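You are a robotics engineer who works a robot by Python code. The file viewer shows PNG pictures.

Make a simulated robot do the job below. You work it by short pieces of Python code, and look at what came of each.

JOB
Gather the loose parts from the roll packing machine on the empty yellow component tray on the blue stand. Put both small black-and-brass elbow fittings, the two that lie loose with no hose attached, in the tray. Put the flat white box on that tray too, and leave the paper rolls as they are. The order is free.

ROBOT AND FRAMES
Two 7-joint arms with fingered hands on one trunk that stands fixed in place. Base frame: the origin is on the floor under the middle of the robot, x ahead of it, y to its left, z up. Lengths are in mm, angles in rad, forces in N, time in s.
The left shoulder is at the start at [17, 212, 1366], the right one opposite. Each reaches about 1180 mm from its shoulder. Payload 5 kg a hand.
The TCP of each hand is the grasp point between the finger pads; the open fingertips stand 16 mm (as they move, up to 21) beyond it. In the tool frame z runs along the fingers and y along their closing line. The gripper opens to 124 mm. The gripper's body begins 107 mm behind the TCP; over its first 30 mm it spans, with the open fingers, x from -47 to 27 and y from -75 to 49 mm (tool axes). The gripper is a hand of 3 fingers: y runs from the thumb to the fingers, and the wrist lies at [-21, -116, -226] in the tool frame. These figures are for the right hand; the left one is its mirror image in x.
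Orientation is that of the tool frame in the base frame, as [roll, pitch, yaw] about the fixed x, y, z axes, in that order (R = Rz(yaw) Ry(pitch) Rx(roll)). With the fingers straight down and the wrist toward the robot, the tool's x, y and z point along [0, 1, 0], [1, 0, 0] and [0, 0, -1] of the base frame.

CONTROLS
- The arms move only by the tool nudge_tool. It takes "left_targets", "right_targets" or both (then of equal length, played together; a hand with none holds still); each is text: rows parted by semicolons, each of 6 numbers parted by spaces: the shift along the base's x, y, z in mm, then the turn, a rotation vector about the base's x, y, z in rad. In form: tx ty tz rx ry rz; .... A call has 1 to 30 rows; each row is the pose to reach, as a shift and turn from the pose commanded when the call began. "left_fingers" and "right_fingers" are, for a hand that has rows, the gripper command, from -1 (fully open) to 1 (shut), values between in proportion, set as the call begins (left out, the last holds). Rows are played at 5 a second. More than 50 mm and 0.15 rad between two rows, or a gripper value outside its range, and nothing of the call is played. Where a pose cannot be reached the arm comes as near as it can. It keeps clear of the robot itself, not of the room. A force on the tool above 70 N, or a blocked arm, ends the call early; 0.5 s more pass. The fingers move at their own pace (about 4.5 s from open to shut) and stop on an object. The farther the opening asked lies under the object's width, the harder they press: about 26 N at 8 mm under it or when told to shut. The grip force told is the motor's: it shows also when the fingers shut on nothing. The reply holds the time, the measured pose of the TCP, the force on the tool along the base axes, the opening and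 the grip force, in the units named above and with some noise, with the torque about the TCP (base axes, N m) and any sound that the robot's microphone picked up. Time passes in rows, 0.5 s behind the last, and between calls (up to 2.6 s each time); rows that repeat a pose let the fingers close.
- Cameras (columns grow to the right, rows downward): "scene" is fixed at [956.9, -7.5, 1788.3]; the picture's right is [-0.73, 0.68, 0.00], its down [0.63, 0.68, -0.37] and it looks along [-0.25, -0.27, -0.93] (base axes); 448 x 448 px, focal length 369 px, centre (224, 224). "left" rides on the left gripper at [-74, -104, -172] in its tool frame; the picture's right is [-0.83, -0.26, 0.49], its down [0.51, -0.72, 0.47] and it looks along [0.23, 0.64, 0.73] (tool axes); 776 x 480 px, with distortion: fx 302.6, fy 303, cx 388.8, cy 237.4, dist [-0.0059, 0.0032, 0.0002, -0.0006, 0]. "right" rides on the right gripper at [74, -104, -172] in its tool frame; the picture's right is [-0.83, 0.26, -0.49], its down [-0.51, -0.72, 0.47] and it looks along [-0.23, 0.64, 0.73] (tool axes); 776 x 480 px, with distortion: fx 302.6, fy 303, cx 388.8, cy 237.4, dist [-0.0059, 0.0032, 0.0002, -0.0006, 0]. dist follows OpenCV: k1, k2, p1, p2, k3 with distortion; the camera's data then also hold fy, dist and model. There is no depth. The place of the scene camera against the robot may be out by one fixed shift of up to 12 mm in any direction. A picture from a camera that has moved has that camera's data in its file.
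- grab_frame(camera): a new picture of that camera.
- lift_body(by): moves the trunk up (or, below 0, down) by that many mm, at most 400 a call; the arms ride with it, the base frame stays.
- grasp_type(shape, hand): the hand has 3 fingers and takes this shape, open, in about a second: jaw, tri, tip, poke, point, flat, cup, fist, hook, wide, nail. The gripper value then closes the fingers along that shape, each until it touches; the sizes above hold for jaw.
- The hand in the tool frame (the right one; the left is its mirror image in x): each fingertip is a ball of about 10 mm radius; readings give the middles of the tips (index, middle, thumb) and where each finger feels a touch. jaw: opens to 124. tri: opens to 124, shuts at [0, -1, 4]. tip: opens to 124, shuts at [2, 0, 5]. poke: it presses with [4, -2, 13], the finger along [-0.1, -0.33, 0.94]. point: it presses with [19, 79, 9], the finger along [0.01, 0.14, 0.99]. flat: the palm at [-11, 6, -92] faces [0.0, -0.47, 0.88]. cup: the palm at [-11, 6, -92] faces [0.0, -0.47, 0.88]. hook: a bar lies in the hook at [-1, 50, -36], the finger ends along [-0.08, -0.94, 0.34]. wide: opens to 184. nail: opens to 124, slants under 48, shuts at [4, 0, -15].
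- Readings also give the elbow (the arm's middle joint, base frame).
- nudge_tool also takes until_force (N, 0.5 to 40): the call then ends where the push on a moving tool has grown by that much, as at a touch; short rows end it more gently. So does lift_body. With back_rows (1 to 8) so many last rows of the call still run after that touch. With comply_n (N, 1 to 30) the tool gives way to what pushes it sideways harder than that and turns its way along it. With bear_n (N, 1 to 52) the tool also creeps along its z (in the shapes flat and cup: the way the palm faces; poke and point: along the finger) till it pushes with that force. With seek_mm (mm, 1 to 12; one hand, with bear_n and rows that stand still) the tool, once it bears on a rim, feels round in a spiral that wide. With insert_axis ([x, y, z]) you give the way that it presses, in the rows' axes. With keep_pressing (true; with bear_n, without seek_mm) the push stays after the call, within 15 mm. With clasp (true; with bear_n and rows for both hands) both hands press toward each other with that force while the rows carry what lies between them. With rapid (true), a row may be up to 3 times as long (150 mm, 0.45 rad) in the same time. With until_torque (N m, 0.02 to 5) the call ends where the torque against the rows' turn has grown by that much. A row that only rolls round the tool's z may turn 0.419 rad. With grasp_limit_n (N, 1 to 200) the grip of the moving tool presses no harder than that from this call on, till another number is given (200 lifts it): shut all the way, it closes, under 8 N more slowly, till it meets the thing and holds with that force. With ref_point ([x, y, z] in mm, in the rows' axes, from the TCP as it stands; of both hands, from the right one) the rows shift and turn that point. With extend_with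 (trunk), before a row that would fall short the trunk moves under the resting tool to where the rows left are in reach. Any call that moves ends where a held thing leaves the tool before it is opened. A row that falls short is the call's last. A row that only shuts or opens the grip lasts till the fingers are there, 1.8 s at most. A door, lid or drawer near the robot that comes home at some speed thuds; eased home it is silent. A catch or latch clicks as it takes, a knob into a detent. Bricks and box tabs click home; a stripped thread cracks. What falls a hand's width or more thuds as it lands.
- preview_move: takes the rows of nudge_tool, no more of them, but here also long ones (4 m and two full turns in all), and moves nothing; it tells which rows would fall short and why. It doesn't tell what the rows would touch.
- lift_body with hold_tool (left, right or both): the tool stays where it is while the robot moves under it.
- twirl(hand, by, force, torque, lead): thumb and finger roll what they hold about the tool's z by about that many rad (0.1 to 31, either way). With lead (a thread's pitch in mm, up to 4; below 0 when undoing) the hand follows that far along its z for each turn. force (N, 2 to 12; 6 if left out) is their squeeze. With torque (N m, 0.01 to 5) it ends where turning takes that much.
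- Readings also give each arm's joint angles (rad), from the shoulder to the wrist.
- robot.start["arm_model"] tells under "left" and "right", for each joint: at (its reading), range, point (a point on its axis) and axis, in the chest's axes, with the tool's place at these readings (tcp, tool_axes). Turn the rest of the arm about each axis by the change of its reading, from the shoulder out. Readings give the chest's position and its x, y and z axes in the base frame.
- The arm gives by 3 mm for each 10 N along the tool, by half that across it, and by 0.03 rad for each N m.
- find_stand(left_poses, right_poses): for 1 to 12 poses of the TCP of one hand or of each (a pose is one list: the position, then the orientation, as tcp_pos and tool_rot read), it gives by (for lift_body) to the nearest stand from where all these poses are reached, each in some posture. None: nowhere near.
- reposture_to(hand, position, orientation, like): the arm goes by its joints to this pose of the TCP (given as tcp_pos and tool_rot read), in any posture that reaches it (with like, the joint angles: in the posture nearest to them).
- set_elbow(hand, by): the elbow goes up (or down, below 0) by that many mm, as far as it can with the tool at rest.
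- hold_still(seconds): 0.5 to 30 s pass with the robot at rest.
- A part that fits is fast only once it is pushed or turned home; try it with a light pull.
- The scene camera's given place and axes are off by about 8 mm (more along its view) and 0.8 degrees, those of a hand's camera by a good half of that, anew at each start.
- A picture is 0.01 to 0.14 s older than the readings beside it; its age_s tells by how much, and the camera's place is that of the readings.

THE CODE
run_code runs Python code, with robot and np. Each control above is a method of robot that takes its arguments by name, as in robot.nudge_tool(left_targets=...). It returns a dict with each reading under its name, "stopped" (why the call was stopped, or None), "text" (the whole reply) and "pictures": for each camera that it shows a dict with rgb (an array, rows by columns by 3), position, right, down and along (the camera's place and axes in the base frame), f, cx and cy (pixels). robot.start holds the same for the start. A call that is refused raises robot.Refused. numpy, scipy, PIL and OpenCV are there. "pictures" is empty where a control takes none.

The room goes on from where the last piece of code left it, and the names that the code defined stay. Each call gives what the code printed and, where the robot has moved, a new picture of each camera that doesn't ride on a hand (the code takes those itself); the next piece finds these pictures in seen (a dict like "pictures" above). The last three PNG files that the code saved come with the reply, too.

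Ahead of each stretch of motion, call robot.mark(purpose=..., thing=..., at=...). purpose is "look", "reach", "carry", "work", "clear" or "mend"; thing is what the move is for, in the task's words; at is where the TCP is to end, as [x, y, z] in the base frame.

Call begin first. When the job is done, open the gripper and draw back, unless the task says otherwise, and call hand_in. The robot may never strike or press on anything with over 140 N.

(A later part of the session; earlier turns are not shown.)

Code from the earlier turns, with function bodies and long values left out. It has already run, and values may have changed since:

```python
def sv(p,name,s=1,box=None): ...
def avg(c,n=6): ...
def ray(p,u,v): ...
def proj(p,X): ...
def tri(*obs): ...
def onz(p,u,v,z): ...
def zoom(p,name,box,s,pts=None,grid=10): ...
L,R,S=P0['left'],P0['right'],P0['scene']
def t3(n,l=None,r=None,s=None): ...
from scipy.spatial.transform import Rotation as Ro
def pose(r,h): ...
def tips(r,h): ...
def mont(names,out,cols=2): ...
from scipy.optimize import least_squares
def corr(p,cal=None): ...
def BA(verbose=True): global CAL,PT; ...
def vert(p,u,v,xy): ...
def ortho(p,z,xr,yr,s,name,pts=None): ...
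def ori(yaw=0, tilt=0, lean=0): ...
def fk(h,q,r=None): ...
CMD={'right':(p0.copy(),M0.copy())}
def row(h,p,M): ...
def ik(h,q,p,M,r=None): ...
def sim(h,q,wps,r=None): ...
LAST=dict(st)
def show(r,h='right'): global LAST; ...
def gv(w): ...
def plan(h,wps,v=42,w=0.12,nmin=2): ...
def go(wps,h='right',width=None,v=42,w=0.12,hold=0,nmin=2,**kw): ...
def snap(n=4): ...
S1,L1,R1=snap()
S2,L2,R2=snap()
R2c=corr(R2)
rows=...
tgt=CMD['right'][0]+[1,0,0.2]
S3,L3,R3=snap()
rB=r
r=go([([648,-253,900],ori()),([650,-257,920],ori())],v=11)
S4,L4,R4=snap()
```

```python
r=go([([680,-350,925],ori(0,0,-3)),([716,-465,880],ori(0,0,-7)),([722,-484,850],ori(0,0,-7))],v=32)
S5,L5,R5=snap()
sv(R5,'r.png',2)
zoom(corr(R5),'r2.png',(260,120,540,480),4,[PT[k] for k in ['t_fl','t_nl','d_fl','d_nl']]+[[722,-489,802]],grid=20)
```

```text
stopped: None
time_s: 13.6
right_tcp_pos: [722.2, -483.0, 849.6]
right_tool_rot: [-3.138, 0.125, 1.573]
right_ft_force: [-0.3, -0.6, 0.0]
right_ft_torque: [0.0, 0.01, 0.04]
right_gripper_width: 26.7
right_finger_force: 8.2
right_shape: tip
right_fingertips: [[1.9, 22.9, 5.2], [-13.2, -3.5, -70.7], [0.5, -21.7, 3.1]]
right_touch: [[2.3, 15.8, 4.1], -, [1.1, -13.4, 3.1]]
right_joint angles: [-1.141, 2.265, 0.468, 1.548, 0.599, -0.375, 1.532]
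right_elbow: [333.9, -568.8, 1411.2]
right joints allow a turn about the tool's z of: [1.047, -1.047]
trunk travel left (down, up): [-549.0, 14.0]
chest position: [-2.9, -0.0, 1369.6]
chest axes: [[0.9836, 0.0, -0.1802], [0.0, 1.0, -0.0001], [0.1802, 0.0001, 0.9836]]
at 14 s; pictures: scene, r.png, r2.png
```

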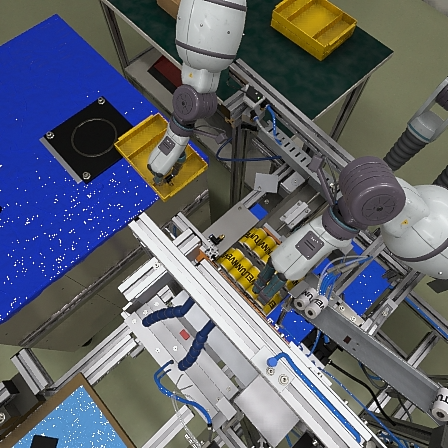

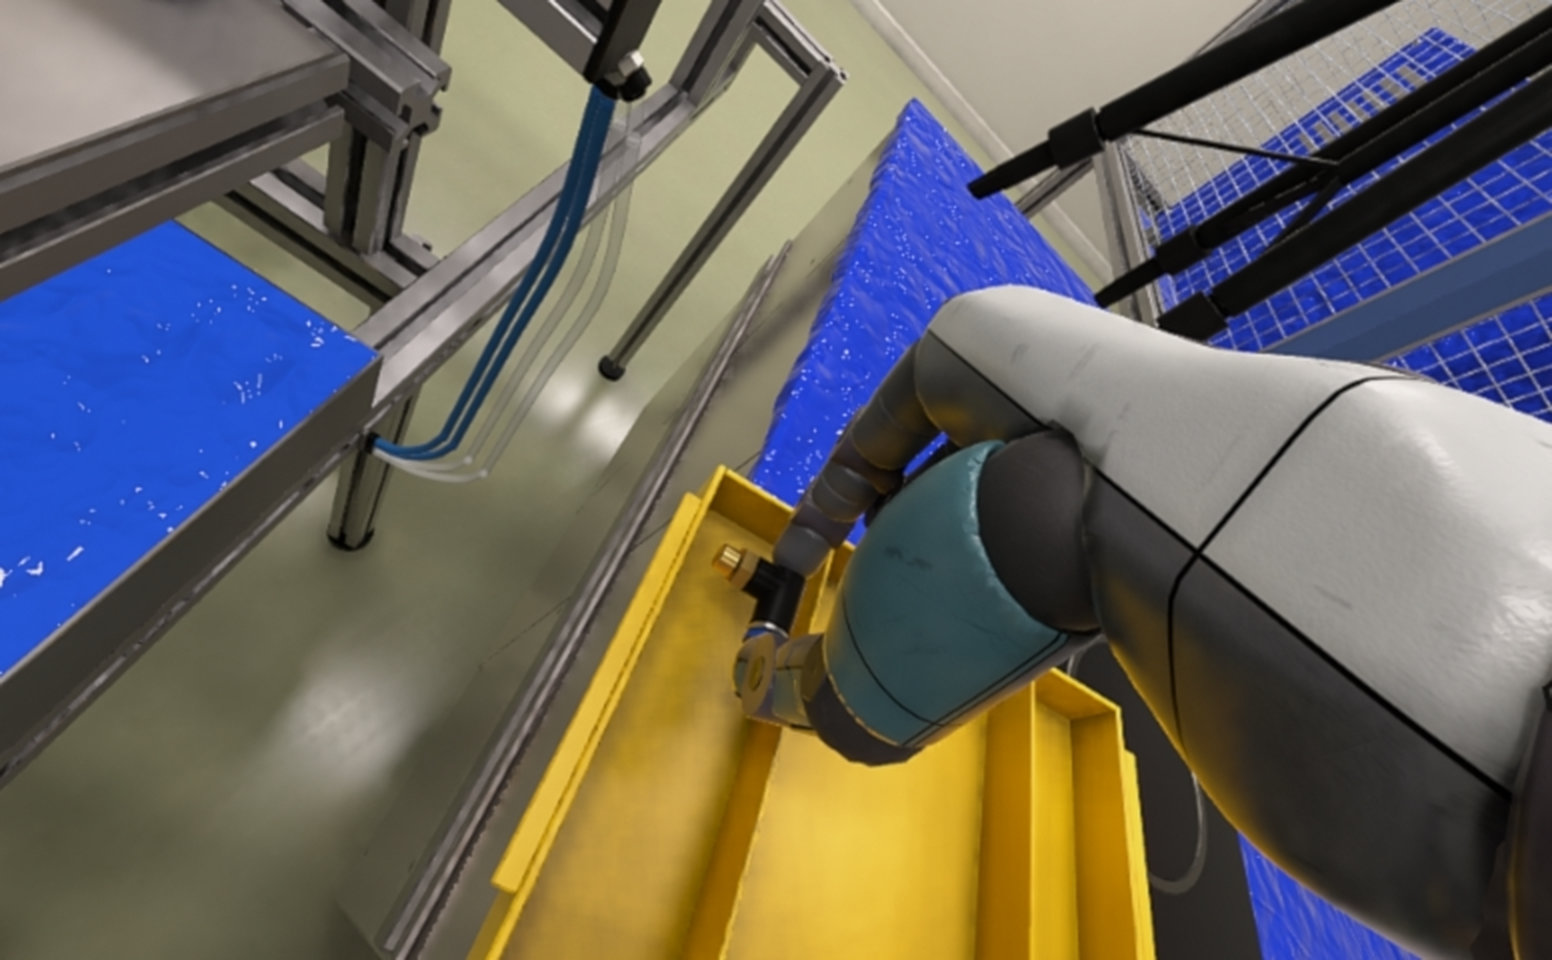

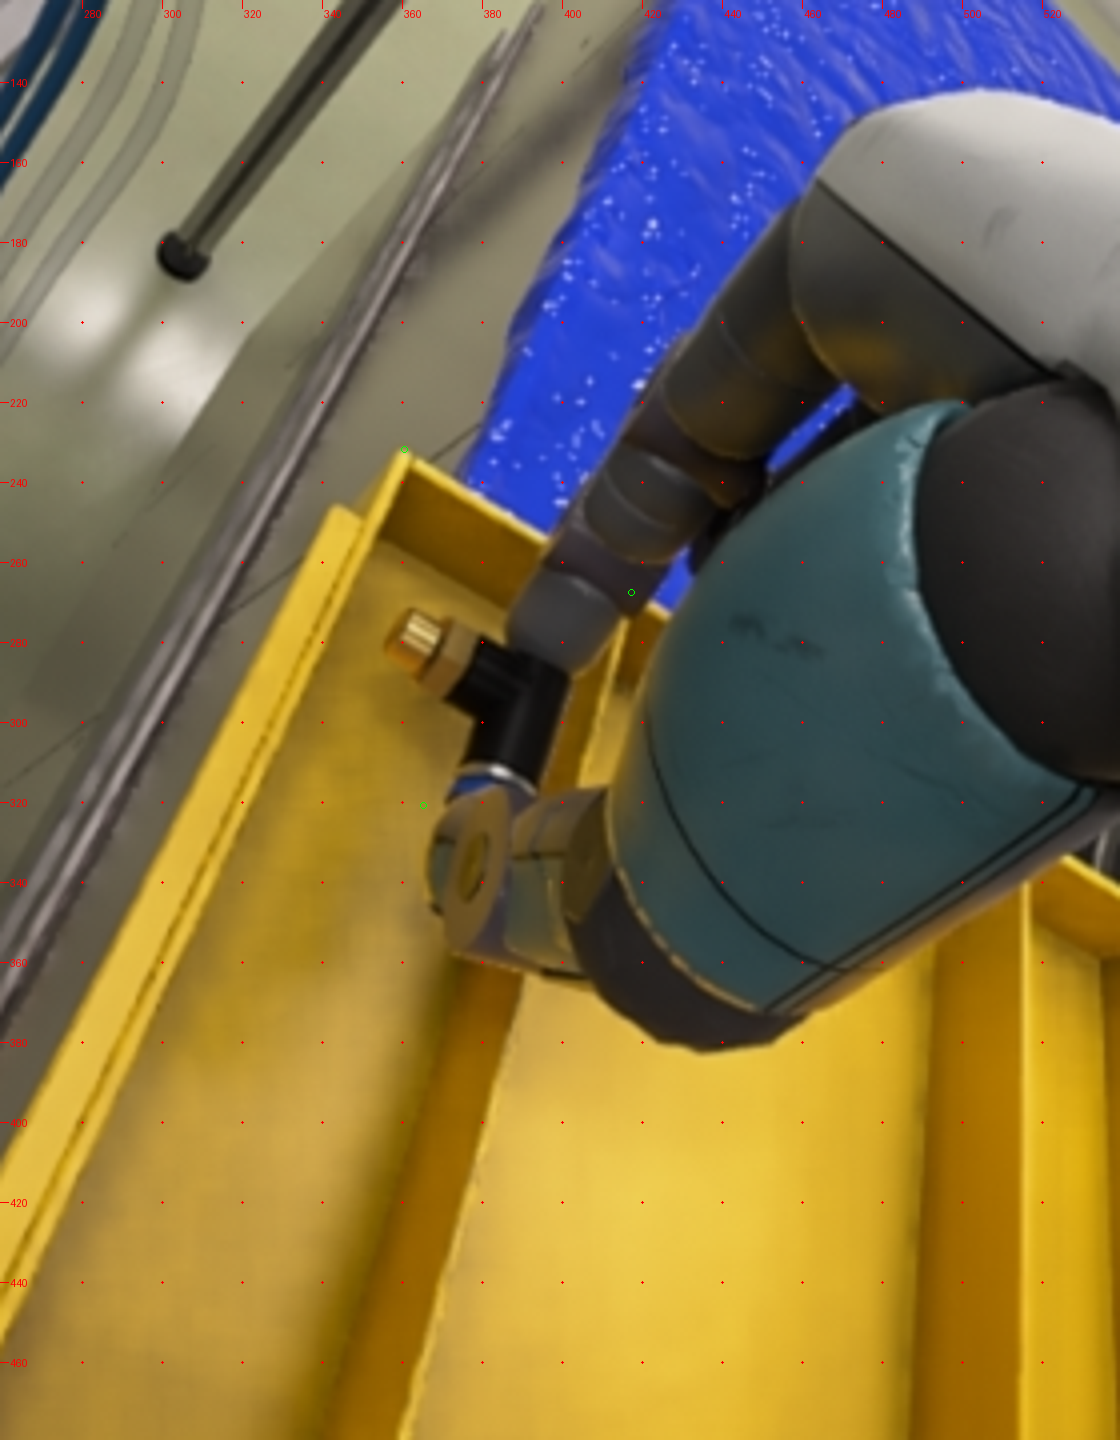

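```python
R5c=corr(R5);Rc=corr(R);R1c=corr(R1);Sc=corr(S)
print('rim',tri((R5c,360.5,232),(Rc,247.5,162.5),(Sc,163.8,199.3)))
print('floor far edge on x=774', [ (lambda o,d:(o+d*(774-o[0])/d[0]).round(1))(*ray(p,u,v)) for p,u,v in [(R5c,355,255.5),(R5c,385,271.5),(R5c,518,351),(R5c,535,359),(Rc,248.7,175.3),(Rc,271,186.5)]])
p,M=pose(r,'right');n=np.array([0,.125,.992]);
def onplane(pp,u,v,P0_,n): 
    o,d=ray(pp,u,v);return o+d*((np.array(P0_)-o)@n)/(d@n)
for u,v in [(361,479),(390,366),(415,276),(352,252),(260,455)]:
    X=onplane(R5c,u,v,PT['t_fl'],n);print(X.round(1),((X-p)@M).round(1))
```

```text
rim (array([ 777. , -447.7,  823. ]), [0.1, 0.3, 0.3])
floor far edge on x=774 [array([ 774. , -461. ,  795.4]), array([ 774. , -491.8,  801. ]), array([ 774. , -662.6,  818.1]), array([ 774. , -683.8,  823.6]), array([ 774. , -455.8,  799.3]), array([ 774. , -496.2,  804.1])]
[ 626.5 -504.7  830.2] [-18.9 -95.7  22.3]
[ 689.1 -504.3  830.1] [-18.6 -33.   22.1]
[ 766.3 -505.5  830.3] [-20.   44.1  21.8]
[ 755.3 -448.2  823.1] [37.8 33.3 21.9]
[ 621.3 -448.1  823.1] [  38.1 -100.8   22.3]
at 14 s; pictures: none, as the robot has not moved
```

```python
def line(h,pts,M=None,**kw):
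    M=CMD[h][1] if M is None else M
    r=robot.nudge_tool(**{h+'_targets':';'.join(row(h,p,M) for p in pts)},**kw);show(r,h)
    CMD[h]=(pose(r,h)[0],M) if (r['stopped'] or 'bear_n' in kw) else (np.array(pts[-1],float),M)
    return r
a,A=CMD['right']
r=line('right',[a+A[:,2]*d+[0,1,0] for d in [5,10,15,20,25,28.5,31,32.5,33.5]],until_force=2)
S6,L6,R6=snap()
zoom(corr(R6),'r2.png',(280,160,520,440),4,[PT[k] for k in ['t_fl','t_nl','d_fl','d_nl']],grid=20)
```

```text
stopped: stopped in row 8 (right hand): the force on the tool changed by as much as was asked; the commanded pose now lies on the row's line, as far along as the tool got
time_s: 15.8
right_tcp_pos: [721.3, -486.5, 822.0]
right_tool_rot: [-3.141, 0.124, 1.572]
right_ft_force: [0.2, -0.3, 0.6]
right_ft_torque: [0.01, 0.0, 0.0]
right_gripper_width: 26.8
right_finger_force: 8.2
right_shape: tip
right_fingertips: [[1.9, 22.9, 5.2], [-13.2, -3.5, -70.7], [0.5, -21.7, 3.1]]
right_touch: [[1.3, 18.1, 7.1], -, [0.4, -13.5, 3.1]]
right_joint angles: [-1.164, 2.372, 0.339, 1.497, 0.349, -0.312, 1.901]
right_elbow: [368.2, -536.1, 1415.6]
right joints allow a turn about the tool's z of: [0.698, -0.175]
trunk travel left (down, up): [-550.0, 14.0]
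chest position: [-4.9, 0.1, 1369.7]
chest axes: [[0.9846, 0.0, -0.1751], [0.0, 1.0, 0.0], [0.1751, 0.0, 0.9846]]
stopped in row 8 (right hand): the force on the tool changed by as much as was asked; the commanded pose now lies on the row's line, as far along as the tool got
at 16 s; pictures: scene, r2.png
```

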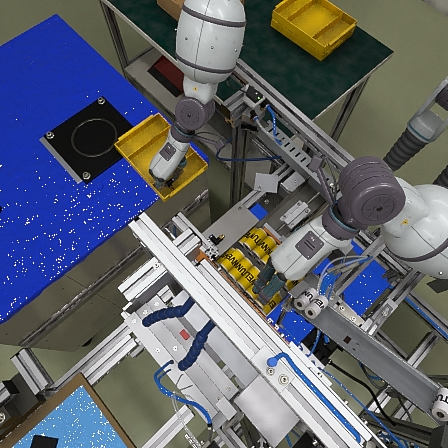

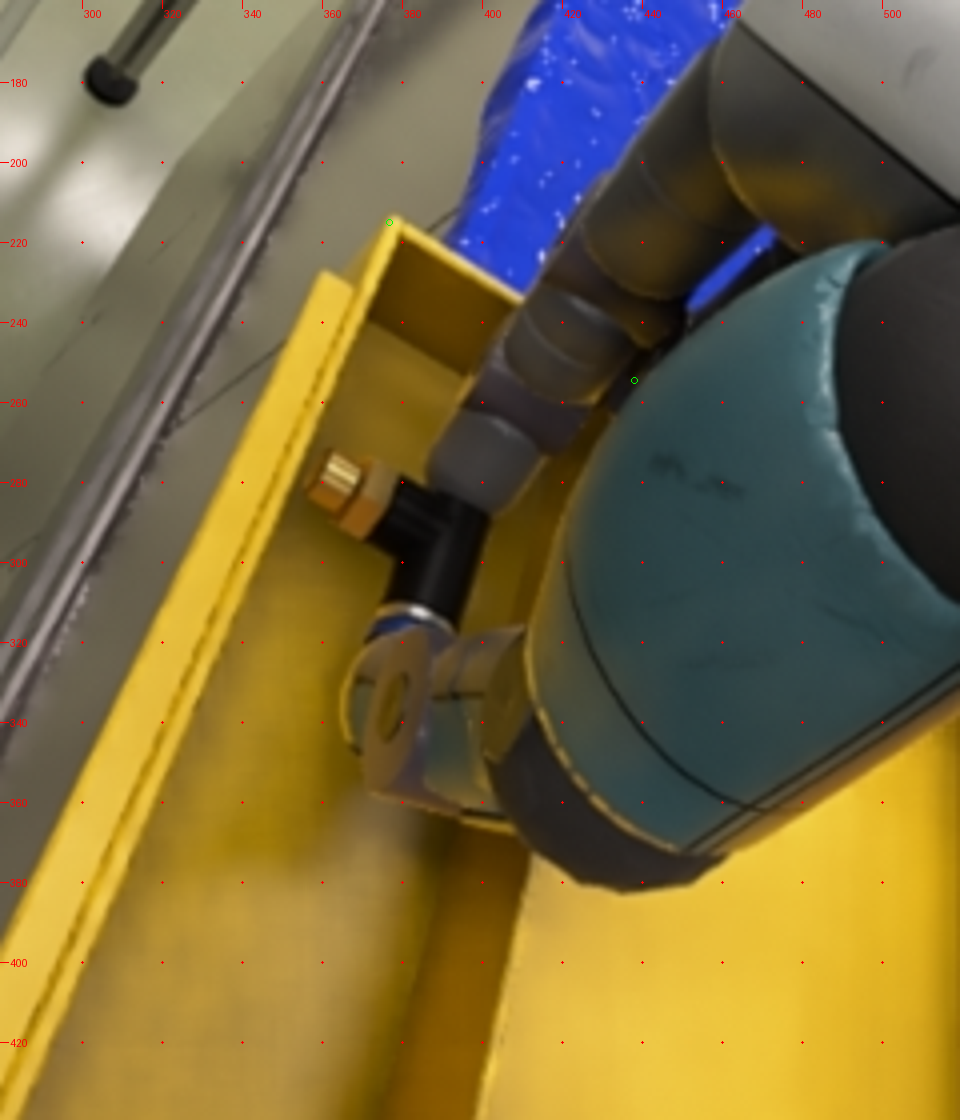

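```python
robot.mark(purpose='clear',thing='nearer black-and-brass elbow fitting',at=[721,-479,880])
a,A=CMD['right']
r=line('right',[a-A[:,2]*d for d in [0.5,1,1.2,1.5,6,16,32,48,58]],right_fingers=gv(39))
S7,L7,R7=snap()
zoom(corr(R7),'r2.png',(240,180,480,460),4,[PT[k] for k in ['t_fl','t_nl','d_fl','d_nl']],grid=20)
p,M=pose(rB,'right')
X,e=tri((corr(L3),662,285),(corr(S3),233.5,219.5));print('PIP closed',((X-p)@M).round(1),e)
X,e=tri((corr(L2),658,264),(corr(S2),233.5,218.3));print('PIP 45',(X-[650.7,-251.4,911.3])@M,e)
for uv in [(662,285),(670.5,305)]:
  o,d=ray(corr(L3),*uv);o=(o-p)@M;d=d@M
  print([(o+d*(z-o[2])/d[2]).round(1) for z in [-55,-45,-35,-25,-15,-5]])
for uv in [(224.3,206),(227,211),(233.5,219.5)]:
  o,d=ray(corr(S3),*uv);o=(o-p)@M;d=d@M
  print([(o+d*(z-o[2])/d[2]).round(1) for z in [-55,-45,-35,-25,-15,-5]])
zoom(corr(S1),'s.png',(150,30,230,110),12)
```

```text
stopped: None
time_s: 19.0
right_tcp_pos: [721.7, -479.6, 875.6]
right_tool_rot: [-3.137, 0.122, 1.572]
right_ft_force: [0.2, 0.3, 0.1]
right_ft_torque: [-0.05, -0.07, -0.01]
right_gripper_width: 41.0
right_finger_force: 0.1
right_shape: tip
right_fingertips: [[0.6, 29.8, 5.3], [-12.9, -4.6, -57.4], [0.1, -30.1, 3.4]]
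right_joint angles: [-1.004, 2.403, 0.229, 1.588, 0.421, -0.304, 1.892]
right_elbow: [363.8, -526.1, 1469.9]
right joints allow a turn about the tool's z of: [1.222, -1.222]
trunk travel left (down, up): [-550.0, 14.0]
chest position: [-1.7, -0.6, 1369.2]
chest axes: [[0.9837, 0.0001, -0.1798], [-0.0001, 1.0, 0.0], [0.1798, 0.0, 0.9837]]
PIP closed [ 16.9  55.1 -40.7] [0.2, 0.2]
PIP 45 [ 19.6879014   59.37638304 -46.63519781] [1.8, 1.8]
[array([ 21.8,  51.7, -55. ]), array([ 18.2,  54.1, -45. ]), array([ 14.7,  56.4, -35. ]), array([ 11.1,  58.7, -25. ]), array([  7.6,  61.1, -15. ]), array([ 4. , 63.4, -5. ])]
[array([ 27.7,  36.9, -55. ]), array([ 24.3,  38.7, -45. ]), array([ 21. ,  40.6, -35. ]), array([ 17.6,  42.4, -25. ]), array([ 14.3,  44.2, -15. ]), array([10.9, 46.1, -5. ])]
[array([-21.6,  50.9, -55. ]), array([-24.8,  47.9, -45. ]), array([-28. ,  44.9, -35. ]), array([-31.2,  41.8, -25. ]), array([-34.4,  38.8, -15. ]), array([-37.6,  35.7,  -5. ])]
[array([ -6.9,  55.4, -55. ]), array([ -9.9,  52.4, -45. ]), array([-13. ,  49.4, -35. ]), array([-16. ,  46.4, -25. ]), array([-19.1,  43.4, -15. ]), array([-22.1,  40.4,  -5. ])]
[array([ 20.9,  59.3, -55. ]), array([ 18.2,  56.4, -45. ]), array([ 15.5,  53.4, -35. ]), array([ 12.8,  50.5, -25. ]), array([ 10.1,  47.6, -15. ]), array([ 7.3, 44.6, -5. ])]
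at 19 s; pictures: scene, r2.png, s.png
```

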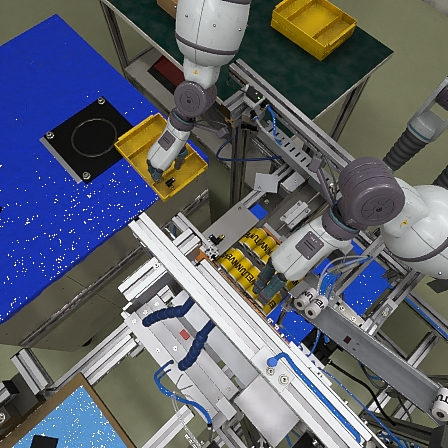

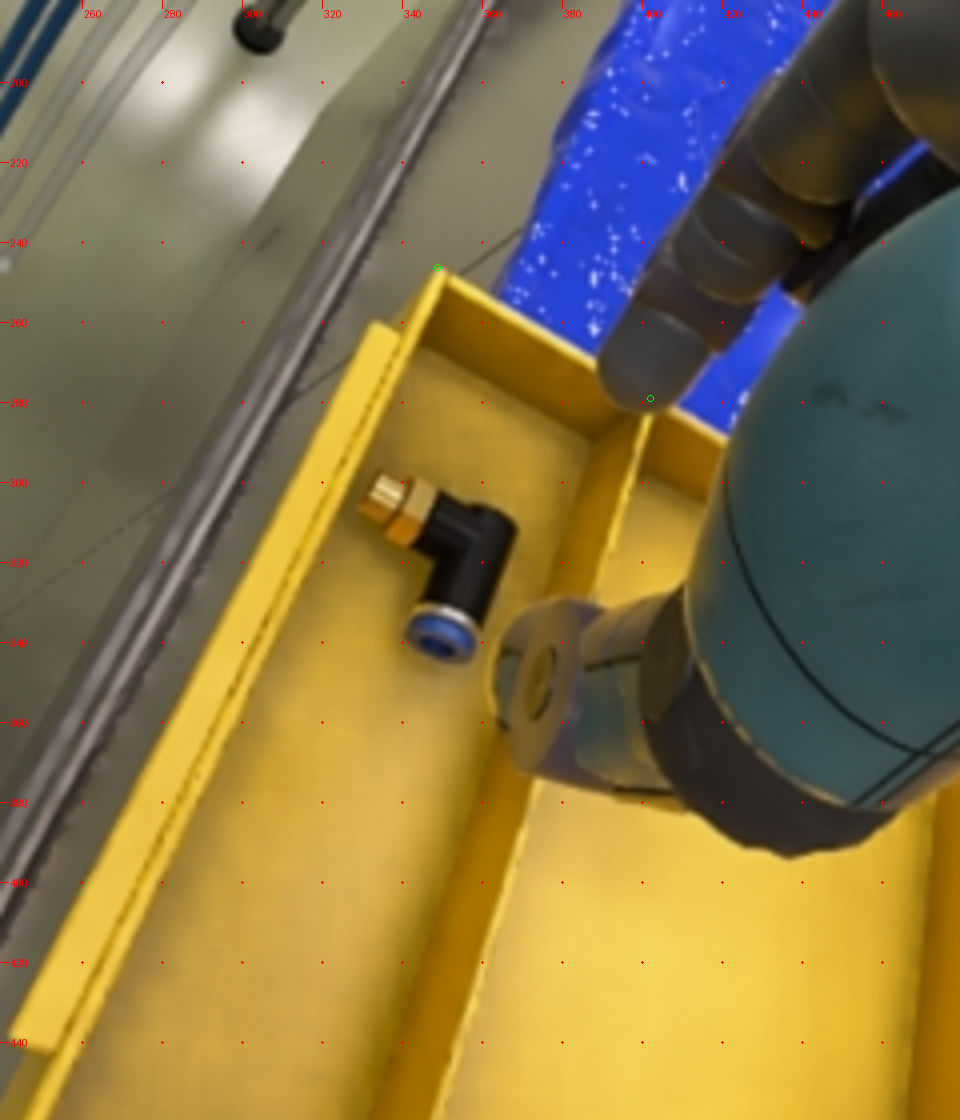

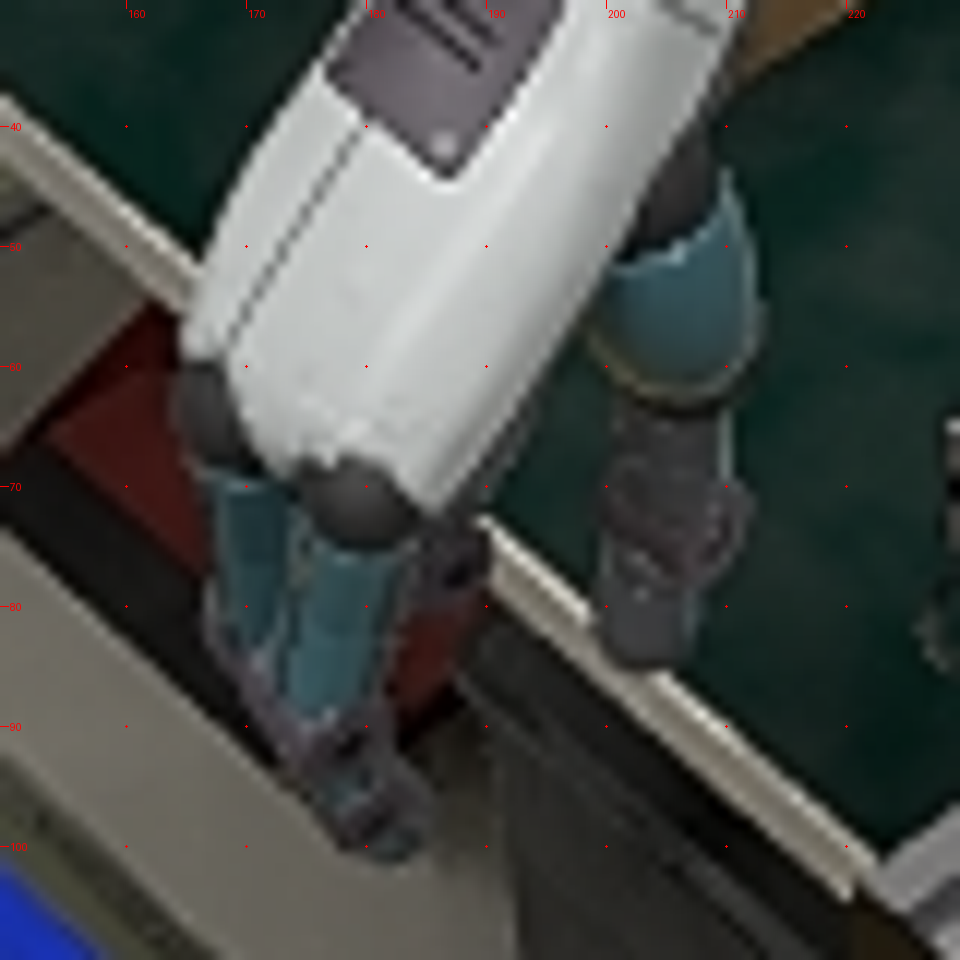

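```python
Lc=corr(L)
print('bolt1',tri((Lc,597.5,220.5),(R2c,422,183),(R1c,196.5,115.5)))
print('bolt2',tri((Lc,566,243),(R2c,391.5,168.5),(R1c,172.5,105)))
print('bracket top right',tri((Lc,604,213.5),(R2c,435.5,170),(R1c,201.5,106.5)))
for z in [918,920,922,924]: print(z,onz(R1c,117,102,z),onz(R1c,160,81,z),onz(R2c,340,222,z),onz(Lc,590,292,z))
MA=ori(90,-3.5,-16)
wps=[([716,-410,940],ori(35,-1,-10)),([738,-285,945],MA),([762,-252.5,884],MA)]
rows=plan('right',wps)
print(len(rows),robot.preview_move(right_targets=';'.join(row('right',*x) for x in rows))['text'])
sim('right',LAST['right_joint angles'],wps)
```

```text
bolt1 (array([ 785.4, -244.3,  908.8]), [0.4, 1.7, 1.4])
bolt2 (array([ 785.3, -211.2,  901.1]), [2.7, 1.8, 1.9])
bracket top right (array([ 784.1, -247.4,  927.5]), [3.8, 1.6, 3.4])
918 [ 733.4 -187.8  918. ] [ 796.3 -189.3  918. ] [ 681.5 -191.8  918. ] [ 723.4 -192.7  918. ]
920 [ 731.9 -189.4  920. ] [ 794.4 -190.8  920. ] [ 679.9 -191.6  920. ] [ 722.8 -192.3  920. ]
922 [ 730.4 -190.9  922. ] [ 792.5 -192.4  922. ] [ 678.3 -191.4  922. ] [ 722.2 -191.9  922. ]
924 [ 728.9 -192.4  924. ] [ 790.7 -193.9  924. ] [ 676.7 -191.2  924. ] [ 721.6 -191.5  924. ]
18 right hand would fall short: row 18 (row 18: joint 1, 2 at its end (1 is at the shoulder); short by 13.0 mm and 0.0 rad; another posture of the arm reaches the last pose; with extend_with the robot looks for a place from which the rows are in reach)
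right fingertips at the last pose, as now bent (base frame): [[763.0, -222.0, 879.0], [760.0, -261.0, 940.0], [764.0, -282.0, 877.0]]
[716, -410, 940] q [-0.89  2.34  0.27  1.67  0.1  -0.02  1.64] elb [ 330. -550. 1499.] wr [ 607. -464. 1164.] over beam [ 390. -560. 1459.] cam [ 570. -387. 1095.]
[738, -285, 945] q [-1.14  2.35  0.67  1.45 -0.18  0.59  1.12] elb [ 364. -538. 1425.] wr [ 696. -414. 1160.] over beam [ 390. -563. 1430.] cam [ 619. -398. 1083.]
[762, -252.5, 884] q [-1.15  2.57  0.44  1.32  0.37  0.59  0.73] elb [ 423. -460. 1431.] wr [ 724. -389. 1114.] over beam [ 390. -501. 1514.] cam [ 643. -365. 1022.]
at 19 s; pictures: scene
```

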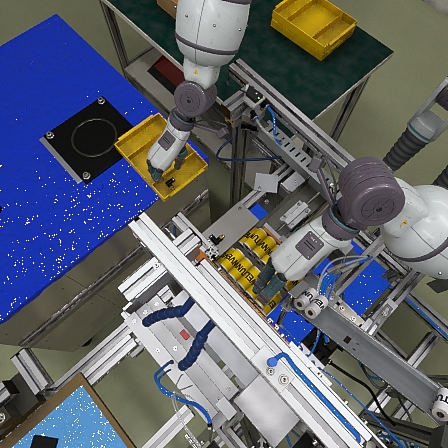

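```python
def swivel(h,q,r=None):
    pts,_,_=fk(h,q,r);s,e,w=pts[1],pts[3],pts[5];a=(w-s)/np.linalg.norm(w-s);up=np.array([0,0,1.]);up=up-a*(a@up);up/=np.linalg.norm(up);o=np.cross(a,up)*(1 if h=='right' else -1)
    return np.degrees(np.arctan2((e-s)@o,(e-s)@up))
def iks(h,q0,p,M,sw,r=None):
    def f(q):
        pts,Mt,_=fk(h,q,r);return np.r_[(pts[-1]-p)/300,Ro.from_matrix(M@Mt.T).as_rotvec(),np.radians(swivel(h,q,r)-sw)]
    s=least_squares(f,q0);return s.x,s.cost
def family(h,q0,p,M,sws=range(20,121,15),r=None):
    q=np.array(q0,float)
    for sw in sws:
        q,c=iks(h,q,np.array(p,float),M,sw,r);pts,_,_=fk(h,q,r);w,e=pts[5],pts[4];t=(390-e[0])/(w[0]-e[0])
        print(sw,q.round(2),'%.0e'%c,'elb',pts[3].round(0),'beam',(e+(w-e)*t).round(0))
q=np.array(LAST['right_joint angles']);print(swivel('right',q))
family('right',q,*CMD['right']);print()
family('right',[-1.14,2.35,.67,1.45,-.18,.59,1.12],[762,-252.5,884],MA);print()
family('right',q,[670,-486,822],ori(0,0,-7))
```

```text
29.58751921765347
20 [-0.97  2.52  0.09  1.6   0.11 -0.27  2.33] 2e-23 elb [ 388. -490. 1491.] beam [ 390. -516. 1553.]
35 [-1.02  2.34  0.31  1.6   0.53 -0.34  1.71] 2e-18 elb [ 346. -549. 1458.] beam [ 390. -566. 1436.]
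50 [-1.14  2.18  0.6   1.6   0.74 -0.45  1.3 ] 4e-21 elb [ 304. -594. 1408.] beam [ 390. -588. 1341.]
65 [-1.39  2.05  1.    1.6   0.8  -0.59  1.02] 3e-21 elb [ 264. -623. 1346.] beam [ 390. -594. 1265.]
80 [-1.79  2.    1.55  1.6   0.8  -0.73  0.8 ] 8e-19 elb [ 229. -633. 1276.] beam [ 390. -587. 1203.]
95 [-2.19  2.04  2.1   1.6   0.76 -0.87  0.6 ] 4e-21 elb [ 200. -624. 1202.] beam [ 390. -573. 1152.]
110 [-2.46  2.16  2.52  1.6   0.69 -1.    0.42] 1e-20 elb [ 181. -597. 1131.] beam [ 390. -553. 1110.]

20 [-1.12  2.71  0.22  1.32  0.73  0.67  0.51] 3e-27 elb [ 449. -405. 1448.] beam [ 390. -436. 1593.]
35 [-1.18  2.56  0.46  1.32  0.33  0.59  0.75] 2e-23 elb [ 424. -460. 1420.] beam [ 390. -504. 1506.]
50 [-1.29  2.44  0.74  1.32 -0.13  0.57  1.06] 2e-24 elb [ 398. -503. 1378.] beam [ 390. -545. 1415.]
65 [-1.46  2.34  1.07  1.32 -0.56  0.63  1.34] 5e-24 elb [ 371. -534. 1325.] beam [ 390. -564. 1328.]
80 [-1.67  2.29  1.44  1.32 -0.92  0.74  1.53] 3e-23 elb [ 345. -548. 1266.] beam [ 390. -564. 1250.]
95 [-1.9   2.3   1.82  1.32 -1.2   0.88  1.65] 8e-24 elb [ 322. -545. 1204.] beam [ 390. -549. 1181.]
110 [-2.11  2.37  2.18  1.32 -1.43  1.04  1.7 ] 7e-25 elb [ 304. -526. 1144.] beam [ 390. -524. 1122.]

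20 [-1.05  2.46  0.1   1.65 -0.06 -0.38  2.45] 4e-31 elb [ 381. -512. 1455.] beam [ 390. -542. 1512.]
35 [-1.11  2.27  0.32  1.65  0.25 -0.4   1.92] 3e-27 elb [ 333. -569. 1422.] beam [ 390. -576. 1361.]
50 [-1.25  2.11  0.63  1.65  0.48 -0.47  1.48] 5e-24 elb [ 283. -611. 1373.] beam [ 390. -585. 1261.]
65 [-1.56  1.99  1.09  1.65  0.61 -0.58  1.14] 2e-19 elb [ 234. -636. 1312.] beam [ 390. -582. 1189.]
80 [-2.03  1.96  1.7   1.65  0.66 -0.69  0.87] 1e-17 elb [ 191. -642. 1244.] beam [ 390. -571. 1136.]
95 [-2.44  2.03  2.27  1.65  0.65 -0.82  0.64] 5e-19 elb [ 155. -628. 1172.] beam [ 390. -556. 1094.]
110 [-2.67  2.18  2.65  1.65  0.62 -0.93  0.43] 6e-21 elb [ 130. -596. 1101.] beam [ 390. -537. 1061.]
at 19 s; pictures: none, as the robot has not moved
```

```python
for dz in [-20,-30,-40]:
    rr=dict(LAST);rr['chest position']=np.array(LAST['chest position'])+[0,0,dz]
    ql=ik('left',LAST['left_joint angles'],*pose(LAST,'left'),r=rr);print(dz,fk('left',ql,rr)[0][3:6].round(0).tolist())
    family('right',[-1.14,2.35,.67,1.45,-.18,.59,1.12],[762,-252.5,884],MA,[30,35,40],rr)
robot.mark(purpose='reach',thing='farther black-and-brass elbow fitting',at=[762,-252,884])
r=go([([712,-420,950],ori(35,-1,-10)),([738,-280,975],MA)],width=48)
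S8,L8,R8=snap()
sv(R8,'r.png',2)
```

```text
-20 [[400.0, 290.0, 1066.0], [491.0, 190.0, 1121.0], [622.0, -30.0, 1277.0]]
30 [-1.11  2.61  0.36  1.35  0.46  0.61  0.68] 2e-19 elb [ 430. -445. 1428.] beam [ 390. -486. 1527.]
35 [-1.14  2.56  0.45  1.35  0.32  0.59  0.78] 6e-20 elb [ 421. -462. 1416.] beam [ 390. -506. 1497.]
40 [-1.17  2.51  0.53  1.35  0.17  0.57  0.88] 6e-20 elb [ 413. -479. 1403.] beam [ 390. -523. 1467.]
-30 [[404.0, 288.0, 1061.0], [494.0, 189.0, 1117.0], [622.0, -30.0, 1277.0]]
30 [-1.09  2.61  0.36  1.36  0.46  0.61  0.69] 2e-19 elb [ 428. -445. 1426.] beam [ 390. -486. 1521.]
35 [-1.12  2.56  0.44  1.36  0.31  0.59  0.79] 6e-20 elb [ 419. -463. 1414.] beam [ 390. -506. 1492.]
40 [-1.15  2.51  0.53  1.36  0.16  0.57  0.89] 6e-20 elb [ 411. -480. 1401.] beam [ 390. -523. 1463.]
-40 [[407.0, 287.0, 1055.0], [497.0, 188.0, 1114.0], [622.0, -30.0, 1277.0]]
30 [-1.07  2.61  0.35  1.37  0.45  0.61  0.7 ] 3e-19 elb [ 425. -446. 1424.] beam [ 390. -485. 1516.]
35 [-1.1   2.56  0.43  1.37  0.31  0.59  0.8 ] 6e-20 elb [ 417. -464. 1412.] beam [ 390. -505. 1487.]
40 [-1.13  2.51  0.52  1.37  0.16  0.58  0.9 ] 5e-20 elb [ 409. -481. 1398.] beam [ 390. -523. 1457.]
stopped: None
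time_s: 22.7
right_tcp_pos: [739.0, -279.5, 971.3]
right_tool_rot: [3.081, 0.282, 3.124]
right_ft_force: [0.0, 0.5, 0.1]
right_ft_torque: [-0.03, -0.03, 0.03]
right_gripper_width: 49.0
right_finger_force: 0.1
right_shape: tip
right_fingertips: [[0.1, 33.6, 4.7], [-12.9, -4.6, -57.4], [0.7, -35.3, 4.0]]
right_joint angles: [-1.072, 2.365, 0.618, 1.471, -0.143, 0.59, 1.121]
right_elbow: [364.3, -530.2, 1450.6]
right joints allow a turn about the tool's z of: [3.142, -1.047]
trunk travel left (down, up): [-550.0, 14.0]
chest position: [-2.2, -0.6, 1369.7]
chest axes: [[0.9841, 0.0, -0.1773], [0.0, 1.0, 0.0], [0.1773, 0.0, 0.9841]]
at 23 s; pictures: scene, r.png
```

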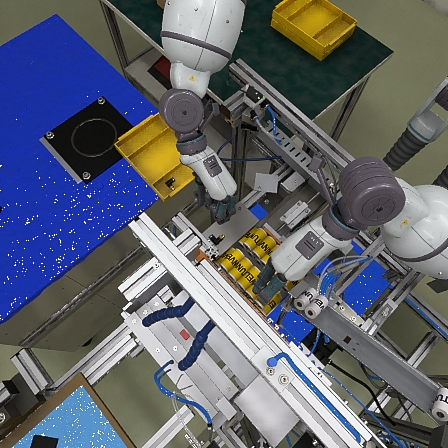

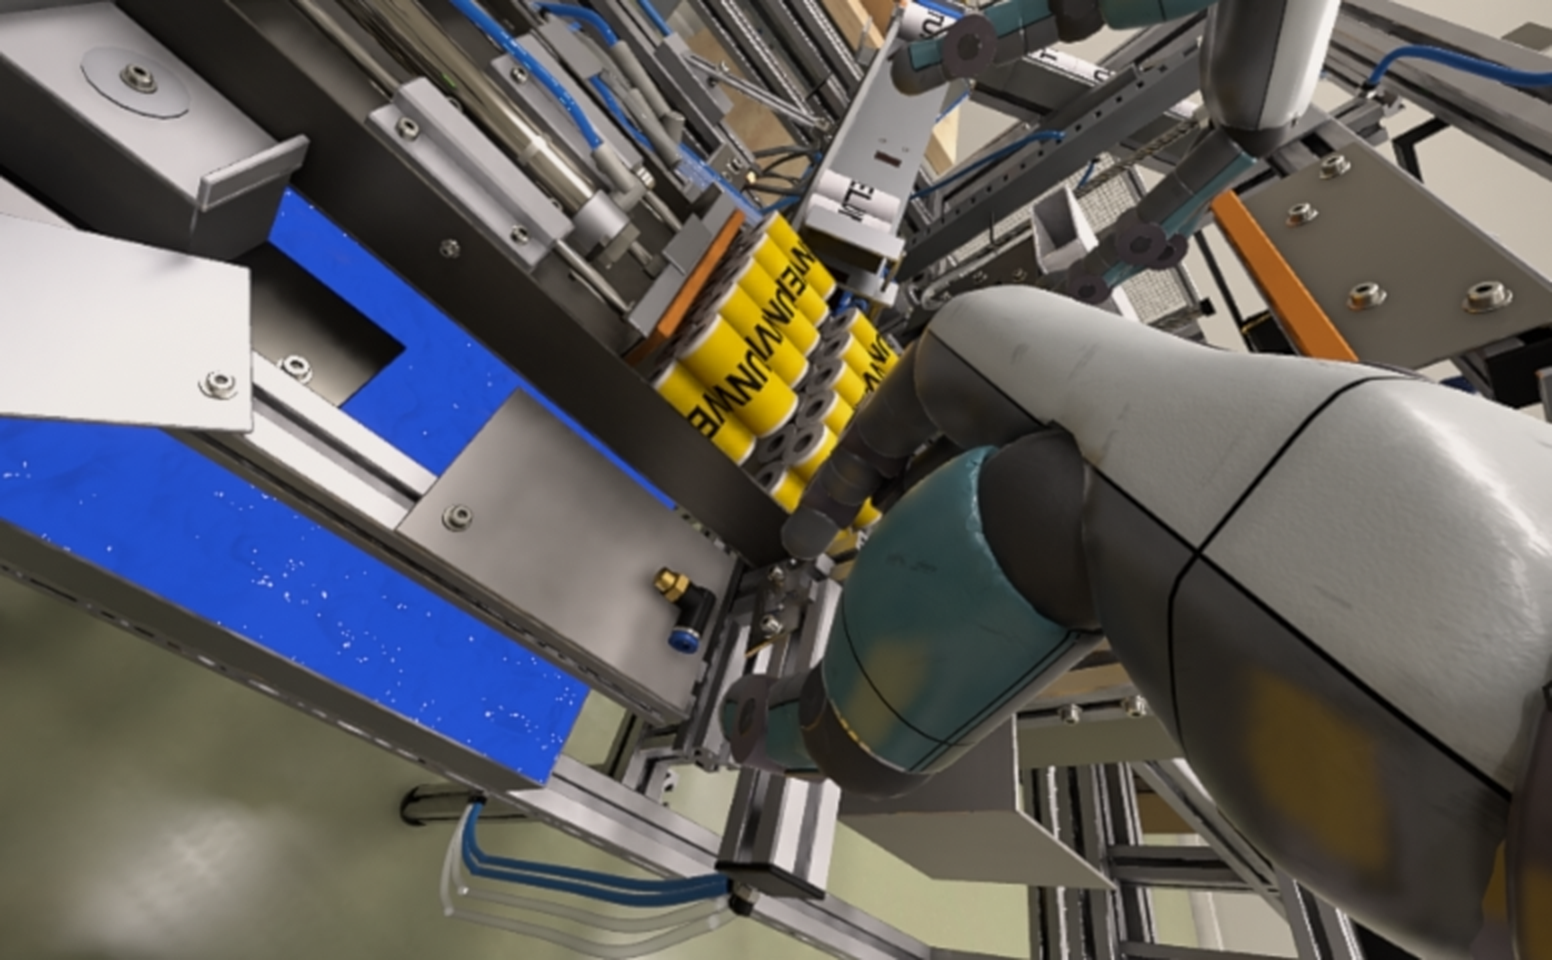

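```python
zoom(R8,'r.png',(340,0,620,200),5,grid=20)
zoom(R8,'r2.png',(160,0,420,180),6,grid=20)
zoom(R8,'r3.png',(380,70,480,170),12,grid=10)
```

```text
at 23 s; pictures: r.png, r2.png, r3.png
```

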